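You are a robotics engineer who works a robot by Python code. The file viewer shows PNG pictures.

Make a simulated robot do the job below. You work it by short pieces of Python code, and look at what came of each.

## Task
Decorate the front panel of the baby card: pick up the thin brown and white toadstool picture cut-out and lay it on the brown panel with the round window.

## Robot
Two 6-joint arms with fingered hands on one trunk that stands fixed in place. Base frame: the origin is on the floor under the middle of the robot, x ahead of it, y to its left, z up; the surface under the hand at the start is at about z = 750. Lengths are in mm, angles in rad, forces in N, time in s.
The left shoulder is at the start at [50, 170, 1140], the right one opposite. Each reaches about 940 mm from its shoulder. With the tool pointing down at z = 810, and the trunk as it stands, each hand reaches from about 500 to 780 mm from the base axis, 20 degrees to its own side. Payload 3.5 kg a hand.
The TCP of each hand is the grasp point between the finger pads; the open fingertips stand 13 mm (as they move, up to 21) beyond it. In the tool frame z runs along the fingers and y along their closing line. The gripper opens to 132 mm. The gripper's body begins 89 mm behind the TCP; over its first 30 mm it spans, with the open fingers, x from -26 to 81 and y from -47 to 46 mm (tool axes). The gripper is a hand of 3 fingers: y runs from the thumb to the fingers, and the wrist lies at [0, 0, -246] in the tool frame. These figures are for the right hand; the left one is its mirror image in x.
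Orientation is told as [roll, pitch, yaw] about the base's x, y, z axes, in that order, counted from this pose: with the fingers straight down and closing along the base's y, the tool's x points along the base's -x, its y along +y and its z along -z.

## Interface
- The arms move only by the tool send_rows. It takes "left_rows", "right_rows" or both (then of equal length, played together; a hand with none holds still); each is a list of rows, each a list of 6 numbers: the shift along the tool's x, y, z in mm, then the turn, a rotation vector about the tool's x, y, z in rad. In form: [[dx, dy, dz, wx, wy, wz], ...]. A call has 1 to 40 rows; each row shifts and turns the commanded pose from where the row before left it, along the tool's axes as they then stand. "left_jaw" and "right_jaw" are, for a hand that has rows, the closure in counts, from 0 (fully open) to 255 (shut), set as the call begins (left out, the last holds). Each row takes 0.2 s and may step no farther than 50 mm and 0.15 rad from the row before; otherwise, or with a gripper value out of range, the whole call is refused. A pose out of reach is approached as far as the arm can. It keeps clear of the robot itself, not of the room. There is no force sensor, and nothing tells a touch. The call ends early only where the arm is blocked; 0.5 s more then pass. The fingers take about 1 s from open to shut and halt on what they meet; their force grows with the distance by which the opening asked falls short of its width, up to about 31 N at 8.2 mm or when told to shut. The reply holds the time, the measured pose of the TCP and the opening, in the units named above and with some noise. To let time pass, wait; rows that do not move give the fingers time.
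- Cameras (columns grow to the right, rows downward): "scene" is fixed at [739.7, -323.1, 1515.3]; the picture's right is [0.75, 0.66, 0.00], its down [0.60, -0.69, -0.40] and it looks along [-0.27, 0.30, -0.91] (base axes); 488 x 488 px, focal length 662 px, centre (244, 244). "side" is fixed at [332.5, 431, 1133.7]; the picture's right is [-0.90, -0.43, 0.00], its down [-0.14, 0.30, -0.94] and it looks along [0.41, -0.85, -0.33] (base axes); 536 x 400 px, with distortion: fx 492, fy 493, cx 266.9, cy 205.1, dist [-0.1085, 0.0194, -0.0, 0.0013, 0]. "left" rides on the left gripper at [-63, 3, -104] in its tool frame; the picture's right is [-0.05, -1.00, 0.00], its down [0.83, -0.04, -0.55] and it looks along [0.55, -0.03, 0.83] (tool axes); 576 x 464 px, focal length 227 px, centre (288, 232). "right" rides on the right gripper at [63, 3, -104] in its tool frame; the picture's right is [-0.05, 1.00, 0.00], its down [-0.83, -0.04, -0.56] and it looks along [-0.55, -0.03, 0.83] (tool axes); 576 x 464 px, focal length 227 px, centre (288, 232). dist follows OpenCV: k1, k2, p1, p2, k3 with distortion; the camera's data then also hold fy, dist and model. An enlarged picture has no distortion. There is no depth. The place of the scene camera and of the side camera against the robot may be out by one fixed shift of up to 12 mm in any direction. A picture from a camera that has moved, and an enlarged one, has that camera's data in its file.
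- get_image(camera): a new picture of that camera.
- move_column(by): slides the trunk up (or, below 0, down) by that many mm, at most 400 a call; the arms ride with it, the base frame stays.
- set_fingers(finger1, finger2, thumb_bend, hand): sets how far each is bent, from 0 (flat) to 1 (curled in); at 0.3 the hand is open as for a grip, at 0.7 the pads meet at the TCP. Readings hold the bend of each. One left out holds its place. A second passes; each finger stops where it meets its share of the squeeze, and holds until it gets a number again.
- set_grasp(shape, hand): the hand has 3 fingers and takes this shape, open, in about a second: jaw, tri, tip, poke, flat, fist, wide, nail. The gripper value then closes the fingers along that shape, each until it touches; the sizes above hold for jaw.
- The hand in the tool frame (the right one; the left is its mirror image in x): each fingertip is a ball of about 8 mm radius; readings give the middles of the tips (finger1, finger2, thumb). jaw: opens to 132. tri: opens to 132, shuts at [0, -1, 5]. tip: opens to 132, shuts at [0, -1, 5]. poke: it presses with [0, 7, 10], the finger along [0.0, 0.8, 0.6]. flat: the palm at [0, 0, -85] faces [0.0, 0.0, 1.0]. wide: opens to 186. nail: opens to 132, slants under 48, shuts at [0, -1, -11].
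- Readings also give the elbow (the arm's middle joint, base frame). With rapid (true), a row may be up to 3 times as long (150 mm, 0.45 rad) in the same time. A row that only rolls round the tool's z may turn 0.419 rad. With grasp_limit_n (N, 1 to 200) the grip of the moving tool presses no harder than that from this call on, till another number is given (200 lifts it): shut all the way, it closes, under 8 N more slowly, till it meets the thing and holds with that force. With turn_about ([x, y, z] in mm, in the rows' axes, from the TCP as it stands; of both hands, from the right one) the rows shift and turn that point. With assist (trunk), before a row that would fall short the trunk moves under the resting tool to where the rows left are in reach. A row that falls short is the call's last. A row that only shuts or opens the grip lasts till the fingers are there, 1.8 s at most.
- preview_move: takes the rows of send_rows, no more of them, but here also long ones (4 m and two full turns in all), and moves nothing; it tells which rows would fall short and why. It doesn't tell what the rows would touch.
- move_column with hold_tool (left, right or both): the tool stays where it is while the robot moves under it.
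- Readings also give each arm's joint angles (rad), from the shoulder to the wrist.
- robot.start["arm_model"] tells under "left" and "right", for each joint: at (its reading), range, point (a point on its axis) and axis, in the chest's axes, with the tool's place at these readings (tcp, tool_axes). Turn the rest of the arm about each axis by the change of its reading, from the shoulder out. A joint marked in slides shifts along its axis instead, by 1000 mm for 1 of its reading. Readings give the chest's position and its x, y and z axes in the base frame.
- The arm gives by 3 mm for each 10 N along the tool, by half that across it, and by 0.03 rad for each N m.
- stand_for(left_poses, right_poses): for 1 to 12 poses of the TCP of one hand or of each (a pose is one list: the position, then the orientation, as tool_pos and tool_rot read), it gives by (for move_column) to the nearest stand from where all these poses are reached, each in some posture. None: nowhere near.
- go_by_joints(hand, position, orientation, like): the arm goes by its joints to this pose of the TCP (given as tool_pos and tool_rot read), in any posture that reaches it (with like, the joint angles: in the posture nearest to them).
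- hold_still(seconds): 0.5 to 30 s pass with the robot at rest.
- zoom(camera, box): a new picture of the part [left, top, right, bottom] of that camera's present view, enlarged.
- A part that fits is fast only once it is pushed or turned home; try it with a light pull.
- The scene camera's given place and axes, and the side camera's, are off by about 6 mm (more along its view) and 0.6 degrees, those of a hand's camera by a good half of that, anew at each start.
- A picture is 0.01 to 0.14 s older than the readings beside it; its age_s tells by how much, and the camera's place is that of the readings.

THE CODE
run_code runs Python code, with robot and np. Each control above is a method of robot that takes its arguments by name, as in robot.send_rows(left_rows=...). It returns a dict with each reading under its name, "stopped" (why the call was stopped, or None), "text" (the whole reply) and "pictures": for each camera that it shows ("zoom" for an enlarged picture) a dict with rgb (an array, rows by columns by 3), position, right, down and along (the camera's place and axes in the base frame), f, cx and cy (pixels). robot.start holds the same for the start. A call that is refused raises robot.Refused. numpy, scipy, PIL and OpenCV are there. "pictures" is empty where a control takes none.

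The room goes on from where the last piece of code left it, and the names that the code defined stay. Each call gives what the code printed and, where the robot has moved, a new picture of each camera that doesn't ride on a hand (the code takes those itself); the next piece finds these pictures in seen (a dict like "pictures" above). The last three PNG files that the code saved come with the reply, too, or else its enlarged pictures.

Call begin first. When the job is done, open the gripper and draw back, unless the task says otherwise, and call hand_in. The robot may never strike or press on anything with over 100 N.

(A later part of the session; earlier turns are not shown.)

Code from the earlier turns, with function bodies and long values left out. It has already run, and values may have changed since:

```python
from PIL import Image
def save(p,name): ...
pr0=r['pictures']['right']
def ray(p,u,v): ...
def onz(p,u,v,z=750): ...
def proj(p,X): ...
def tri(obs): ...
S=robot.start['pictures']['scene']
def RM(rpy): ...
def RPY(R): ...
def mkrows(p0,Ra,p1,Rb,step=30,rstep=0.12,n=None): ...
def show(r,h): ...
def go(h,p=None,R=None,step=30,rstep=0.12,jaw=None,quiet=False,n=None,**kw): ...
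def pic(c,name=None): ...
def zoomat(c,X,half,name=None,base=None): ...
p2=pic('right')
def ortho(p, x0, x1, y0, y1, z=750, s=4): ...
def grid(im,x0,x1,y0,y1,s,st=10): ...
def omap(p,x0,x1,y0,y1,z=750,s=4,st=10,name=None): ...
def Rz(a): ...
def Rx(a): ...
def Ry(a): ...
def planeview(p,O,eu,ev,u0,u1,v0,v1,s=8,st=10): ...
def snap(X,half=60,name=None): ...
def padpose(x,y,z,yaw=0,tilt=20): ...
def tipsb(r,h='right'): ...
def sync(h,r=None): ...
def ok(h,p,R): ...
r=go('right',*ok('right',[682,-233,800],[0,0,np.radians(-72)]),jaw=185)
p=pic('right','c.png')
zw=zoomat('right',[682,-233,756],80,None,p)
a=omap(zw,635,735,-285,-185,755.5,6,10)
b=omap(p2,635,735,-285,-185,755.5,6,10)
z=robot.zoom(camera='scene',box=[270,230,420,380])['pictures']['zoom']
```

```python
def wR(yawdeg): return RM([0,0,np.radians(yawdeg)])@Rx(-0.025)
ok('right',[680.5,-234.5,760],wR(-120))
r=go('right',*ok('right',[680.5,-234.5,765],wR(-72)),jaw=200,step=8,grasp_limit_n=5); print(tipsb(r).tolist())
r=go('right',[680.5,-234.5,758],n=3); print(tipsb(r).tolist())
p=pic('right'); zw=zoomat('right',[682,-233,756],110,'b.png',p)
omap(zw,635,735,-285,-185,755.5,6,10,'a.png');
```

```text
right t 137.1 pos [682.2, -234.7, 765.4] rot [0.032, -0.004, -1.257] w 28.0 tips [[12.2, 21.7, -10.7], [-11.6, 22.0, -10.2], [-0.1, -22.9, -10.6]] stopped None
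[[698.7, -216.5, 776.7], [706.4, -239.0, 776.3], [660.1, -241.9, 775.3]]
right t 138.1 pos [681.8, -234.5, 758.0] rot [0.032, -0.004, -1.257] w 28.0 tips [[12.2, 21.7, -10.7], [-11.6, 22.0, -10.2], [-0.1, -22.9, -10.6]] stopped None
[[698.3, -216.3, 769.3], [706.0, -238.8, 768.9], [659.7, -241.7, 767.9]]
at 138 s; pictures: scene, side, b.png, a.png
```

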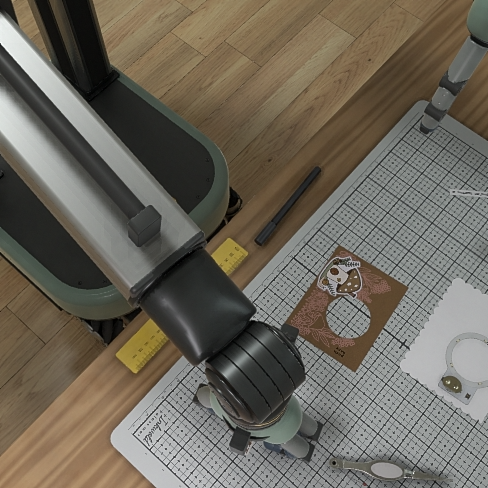

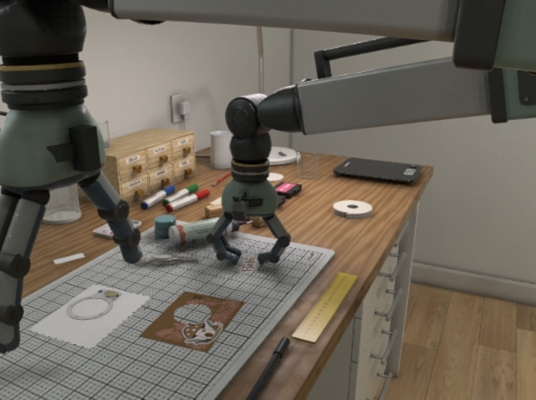

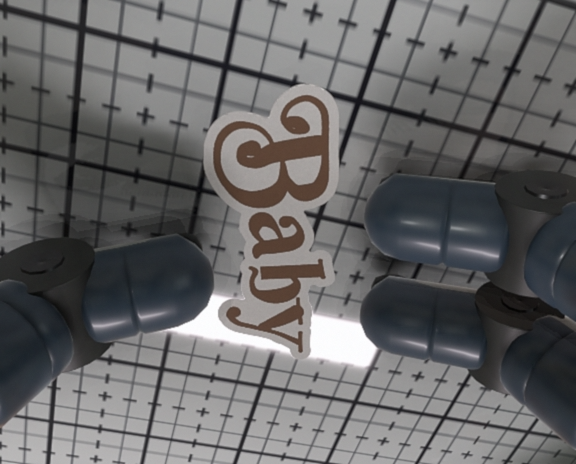

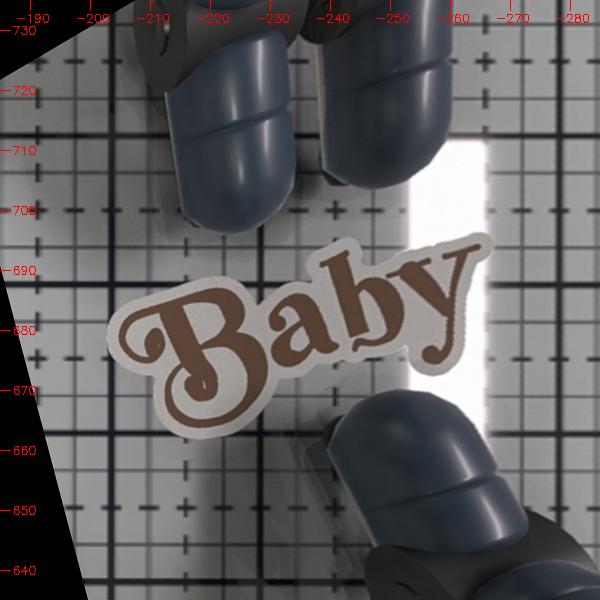

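```python
def wR(yawdeg): return RM([0,0,np.radians(yawdeg)])@Rx(-0.008)
for zt in (756,754.5,753.5,752.5,751.5):
    r=go('right',[679.5,-234.8,zt],wR(-72),n=2,quiet=True); print(zt,r['right_tool_pos'],r['right_fingertips'],tipsb(r)[:,2].tolist(),r['right_joint angles'][1])
z=robot.zoom(camera='side',box=[203,230,293,297])['pictures']['zoom']; save(z,'a.png')
```

```text
756 [680.6, -235.4, 757.7] [[12.2, 21.7, -10.7], [-11.6, 22.0, -10.2], [-0.1, -22.9, -10.6]] [768.7, 768.3, 767.9] 1.36
754.5 [680.0, -235.3, 756.2] [[12.2, 21.7, -10.7], [-11.6, 22.0, -10.2], [-0.1, -22.9, -10.6]] [767.2, 766.8, 766.5] 1.358
753.5 [681.6, -235.2, 754.0] [[12.2, 21.7, -10.7], [-11.6, 22.0, -10.2], [-0.1, -22.9, -10.6]] [765.0, 764.6, 764.3] 1.356
752.5 [680.9, -236.2, 752.5] [[12.2, 21.7, -10.7], [-11.6, 22.0, -10.2], [-0.1, -22.9, -10.6]] [763.5, 763.1, 762.8] 1.354
751.5 [681.0, -235.8, 752.5] [[12.2, 21.7, -10.7], [-12.2, 21.6, -10.8], [-0.2, -22.7, -11.9]] [763.5, 763.7, 764.1] 1.353
at 142 s; pictures: scene, side, a.png
```

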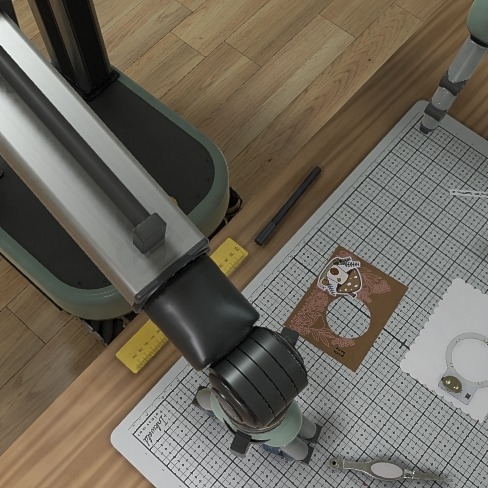

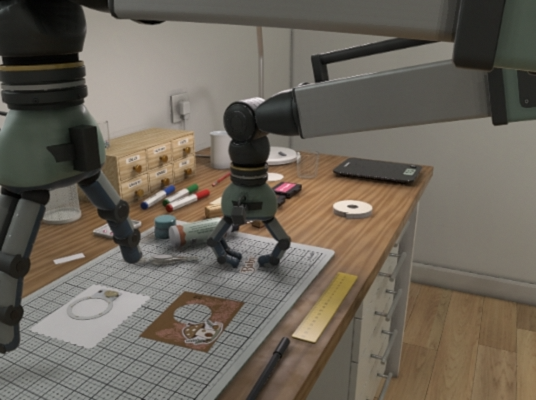

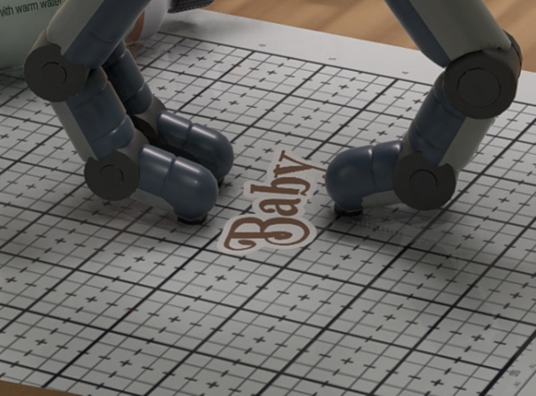

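```python
r=go('right',n=5,jaw=228,grasp_limit_n=5); print(tipsb(r).tolist())
r=robot.hold_still(seconds=1); show(r,'right')
p=pic('right'); zw=zoomat('right',[682,-233,756],110,'b.png',p)
z=robot.zoom(camera='side',box=[203,230,293,297])['pictures']['zoom']; save(z,'a.png')
```

```text
right t 143.4 pos [680.9, -235.8, 752.7] rot [0.015, -0.005, -1.257] w 13.0 tips [[12.7, 14.1, -11.8], [-12.1, 15.2, -11.3], [-1.0, -16.1, -11.8]] stopped None
[[690.2, -219.4, 764.6], [698.9, -242.6, 764.3], [665.7, -241.7, 764.3]]
right t 144.4 pos [680.8, -235.9, 752.9] rot [0.015, -0.005, -1.257] w 13.7 tips [[11.7, 15.0, -11.5], [-12.1, 15.2, -11.3], [-1.0, -16.1, -11.8]] stopped None
at 144 s; pictures: scene, side, b.png, a.png
```

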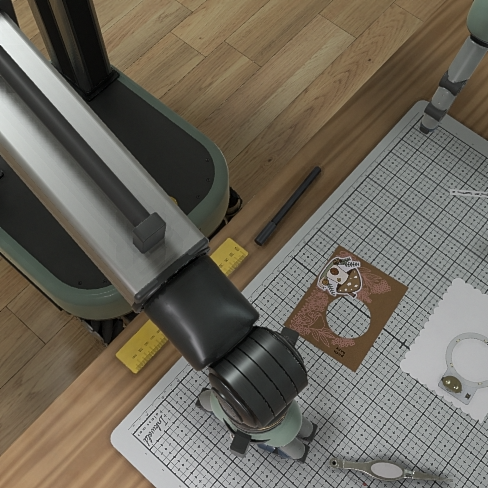

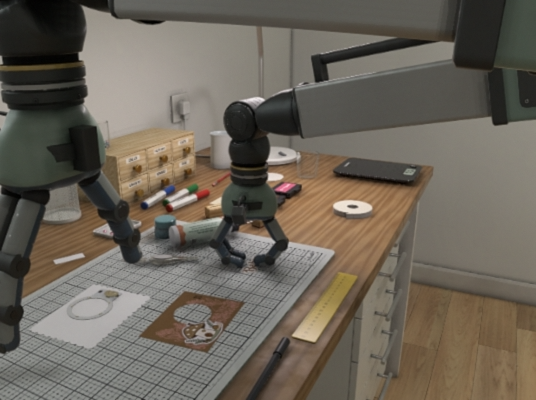

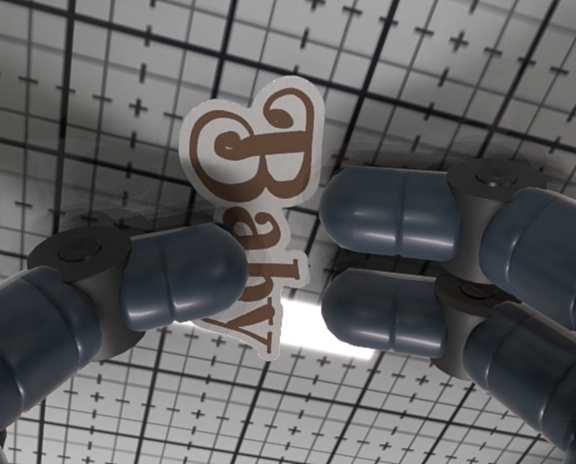

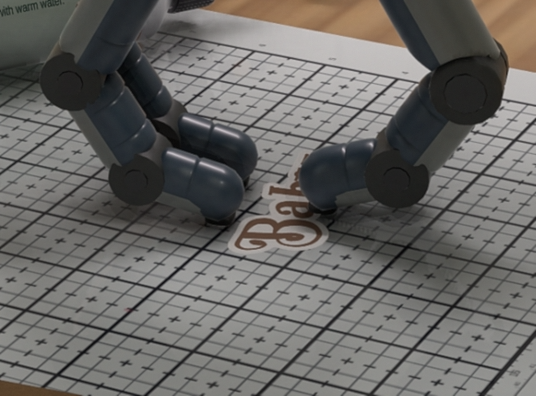

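```python
r=go('right',[681,-235.5,751.8],wR(-92),rstep=0.04); print(tipsb(r).tolist())
p=pic('right'); zw=zoomat('right',[682,-233,756],110,'b.png',p)
omap(zw,635,735,-285,-185,755.5,6,10,'c.png');
z=robot.zoom(camera='side',box=[203,230,293,297])['pictures']['zoom']; save(z,'a.png')
```

```text
right t 146.7 pos [681.9, -235.7, 753.9] rot [0.015, -0.001, -1.606] w 14.3 tips [[11.7, 15.0, -11.5], [-12.1, 15.2, -11.3], [0.4, -16.3, -11.3]] stopped None
[[697.1, -224.5, 765.6], [696.5, -248.3, 765.4], [665.5, -234.7, 765.0]]
at 147 s; pictures: scene, side, b.png, c.png, a.png
```

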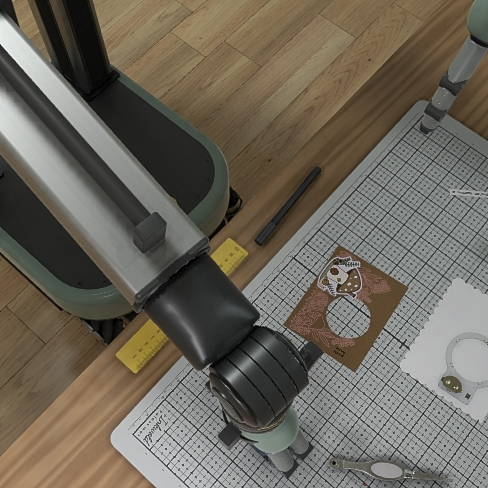

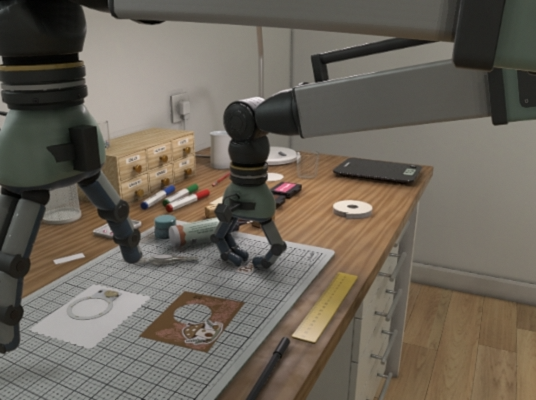

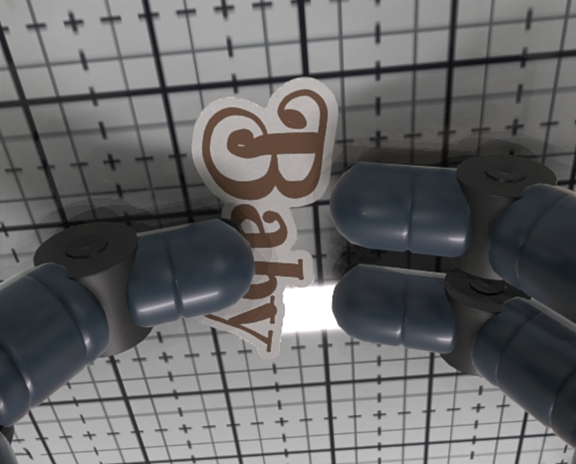

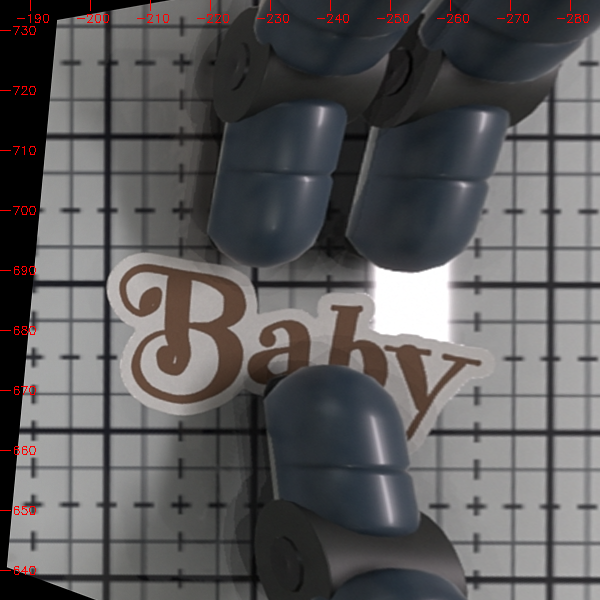

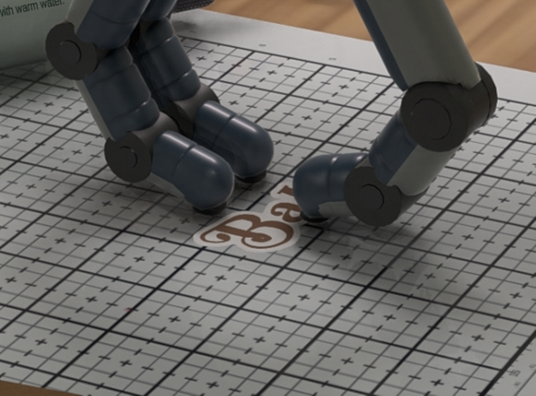

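```python
r=go('right',[687,-239,751.8],wR(-110),rstep=0.03); print(tipsb(r).tolist())
r=go('right',n=5,jaw=200)
r=go('right',[687,-239,762],step=2)
r=go('right',[687,-239,800],step=12)
robot.hold_still(seconds=1.5)
p=pic('right'); zw=zoomat('right',[682,-236,756],80,None,p)
a=omap(zw,635,735,-285,-185,755.5,6,10); b=omap(p2,635,735,-285,-185,755.5,6,10)
Image.fromarray(np.hstack([a,b])).save('a.png')
```

```text
right t 149.5 pos [687.8, -240.1, 752.6] rot [0.013, 0.0, -1.918] w 14.4 tips [[11.7, 15.0, -11.5], [-12.1, 15.2, -11.3], [0.9, -16.2, -11.8]] stopped None
[[705.7, -234.2, 764.3], [697.8, -256.6, 764.1], [672.7, -233.7, 764.2]]
right t 151.1 pos [687.8, -240.0, 752.8] rot [0.013, 0.0, -1.918] w 28.7 tips [[11.9, 21.7, -10.8], [-12.3, 22.6, -11.3], [0.7, -22.9, -11.7]] stopped None
right t 152.7 pos [687.8, -239.2, 763.5] rot [0.014, 0.001, -1.918] w 28.6 tips [[11.9, 21.7, -10.8], [-12.3, 22.6, -11.3], [0.7, -22.9, -11.7]] stopped None
right t 154.0 pos [687.7, -240.7, 800.6] rot [0.013, -0.001, -1.918] w 28.6 tips [[11.9, 21.7, -10.8], [-12.3, 22.6, -11.3], [0.7, -22.9, -11.7]] stopped None
at 156 s; pictures: scene, side, a.png
```

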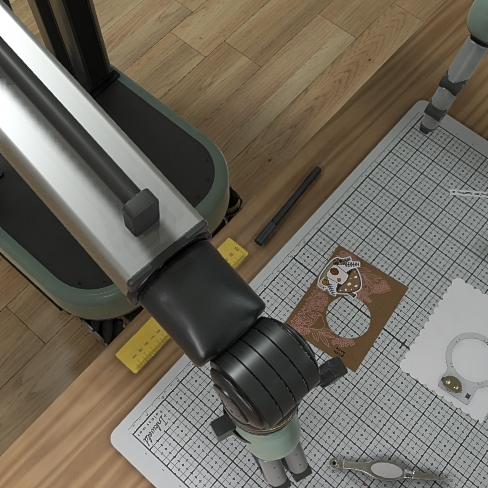

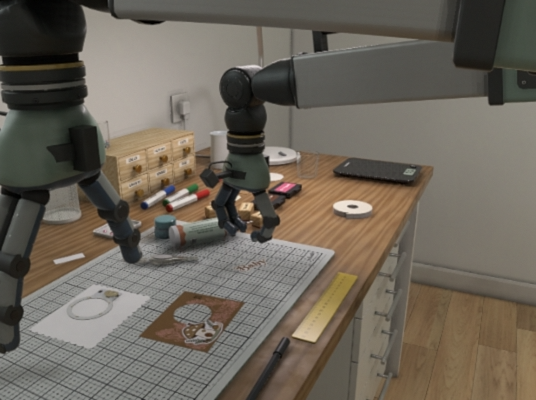

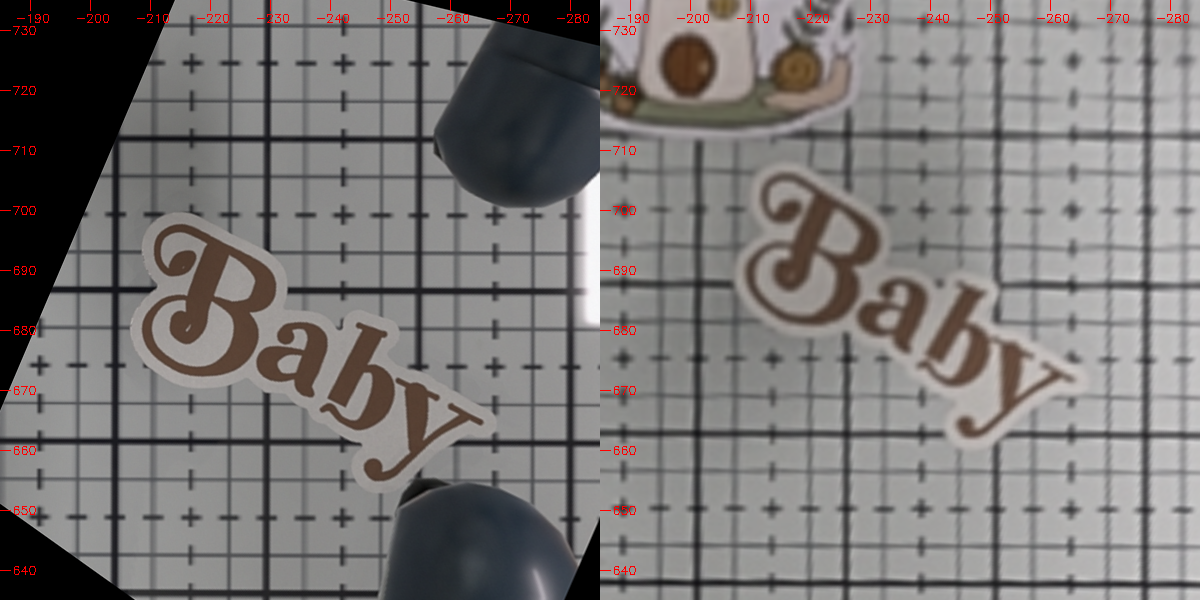

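```python
r=go('right',[670,-245,880],step=25)
r=robot.set_grasp(shape='jaw',hand='right')
r=go('right',*ok('right',[568,-354,930],[0,0,0]),jaw=0,grasp_limit_n=200)
robot.hold_still(seconds=3)
p=pic('scene'); q=pic('right')
Image.fromarray(np.vstack([np.hstack([S['rgb'],p['rgb'],np.zeros((488,176,3),'u1')]),np.hstack([pr0['rgb'],q['rgb']])])).save('a.png')
z=robot.zoom(camera='scene',box=[275,235,415,375])['pictures']['zoom']; save(z,'b.png')
z=robot.zoom(camera='side',box=[135,280,250,365])['pictures']['zoom']; save(z,'c.png')
```

```text
right t 156.9 pos [670.4, -245.4, 879.5] rot [0.015, 0.002, -1.92] w 28.6 tips [[11.9, 21.7, -10.8], [-12.3, 22.6, -11.3], [0.7, -22.9, -11.7]] stopped None
right t 161.6 pos [567.5, -352.7, 931.0] rot [-0.001, -0.006, 0.0] w 131.9 tips [[11.9, 74.4, 5.1], [-12.6, 73.6, 4.9], [-0.3, -75.6, 3.9]] stopped None
at 165 s; pictures: scene, side, a.png, b.png, c.png
```

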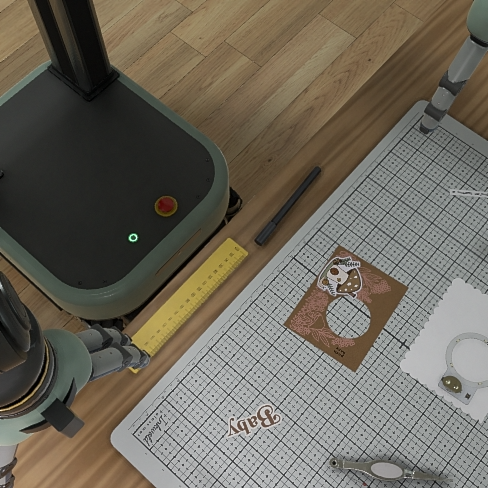

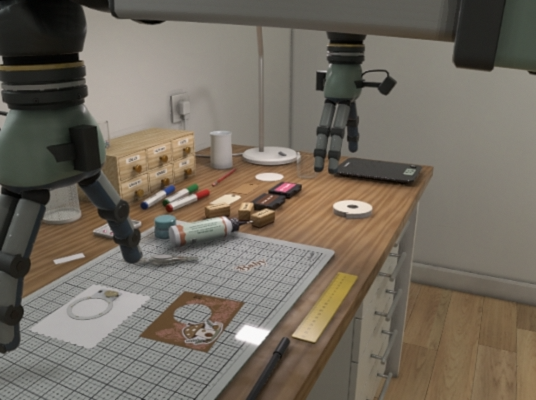

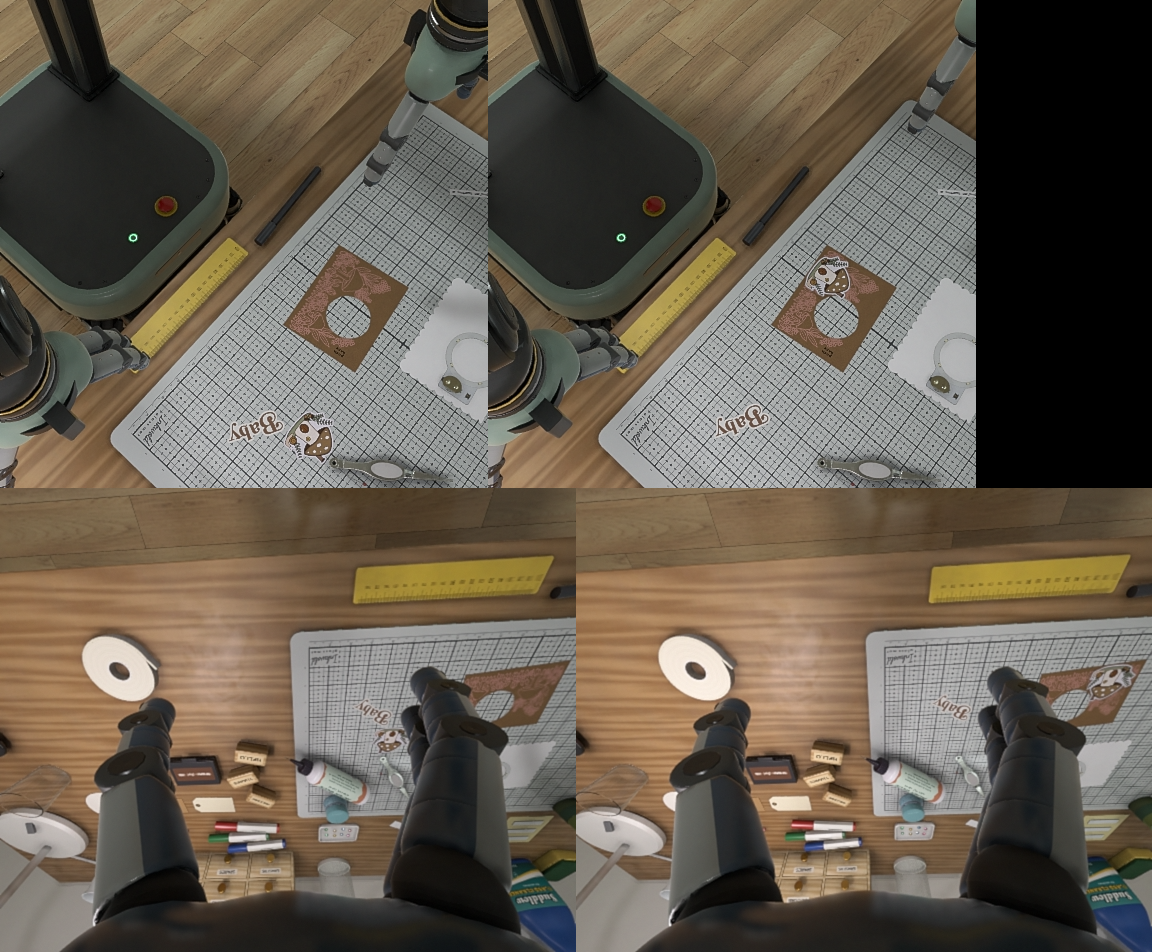

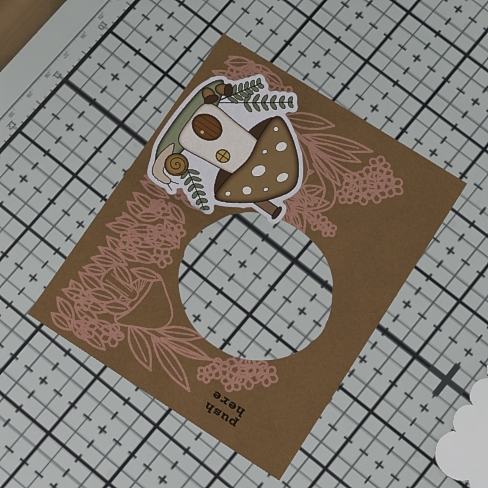

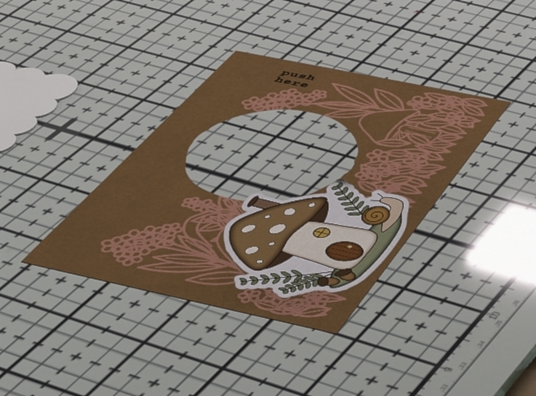

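Request:
hand_in()

```text
Handed in.
```

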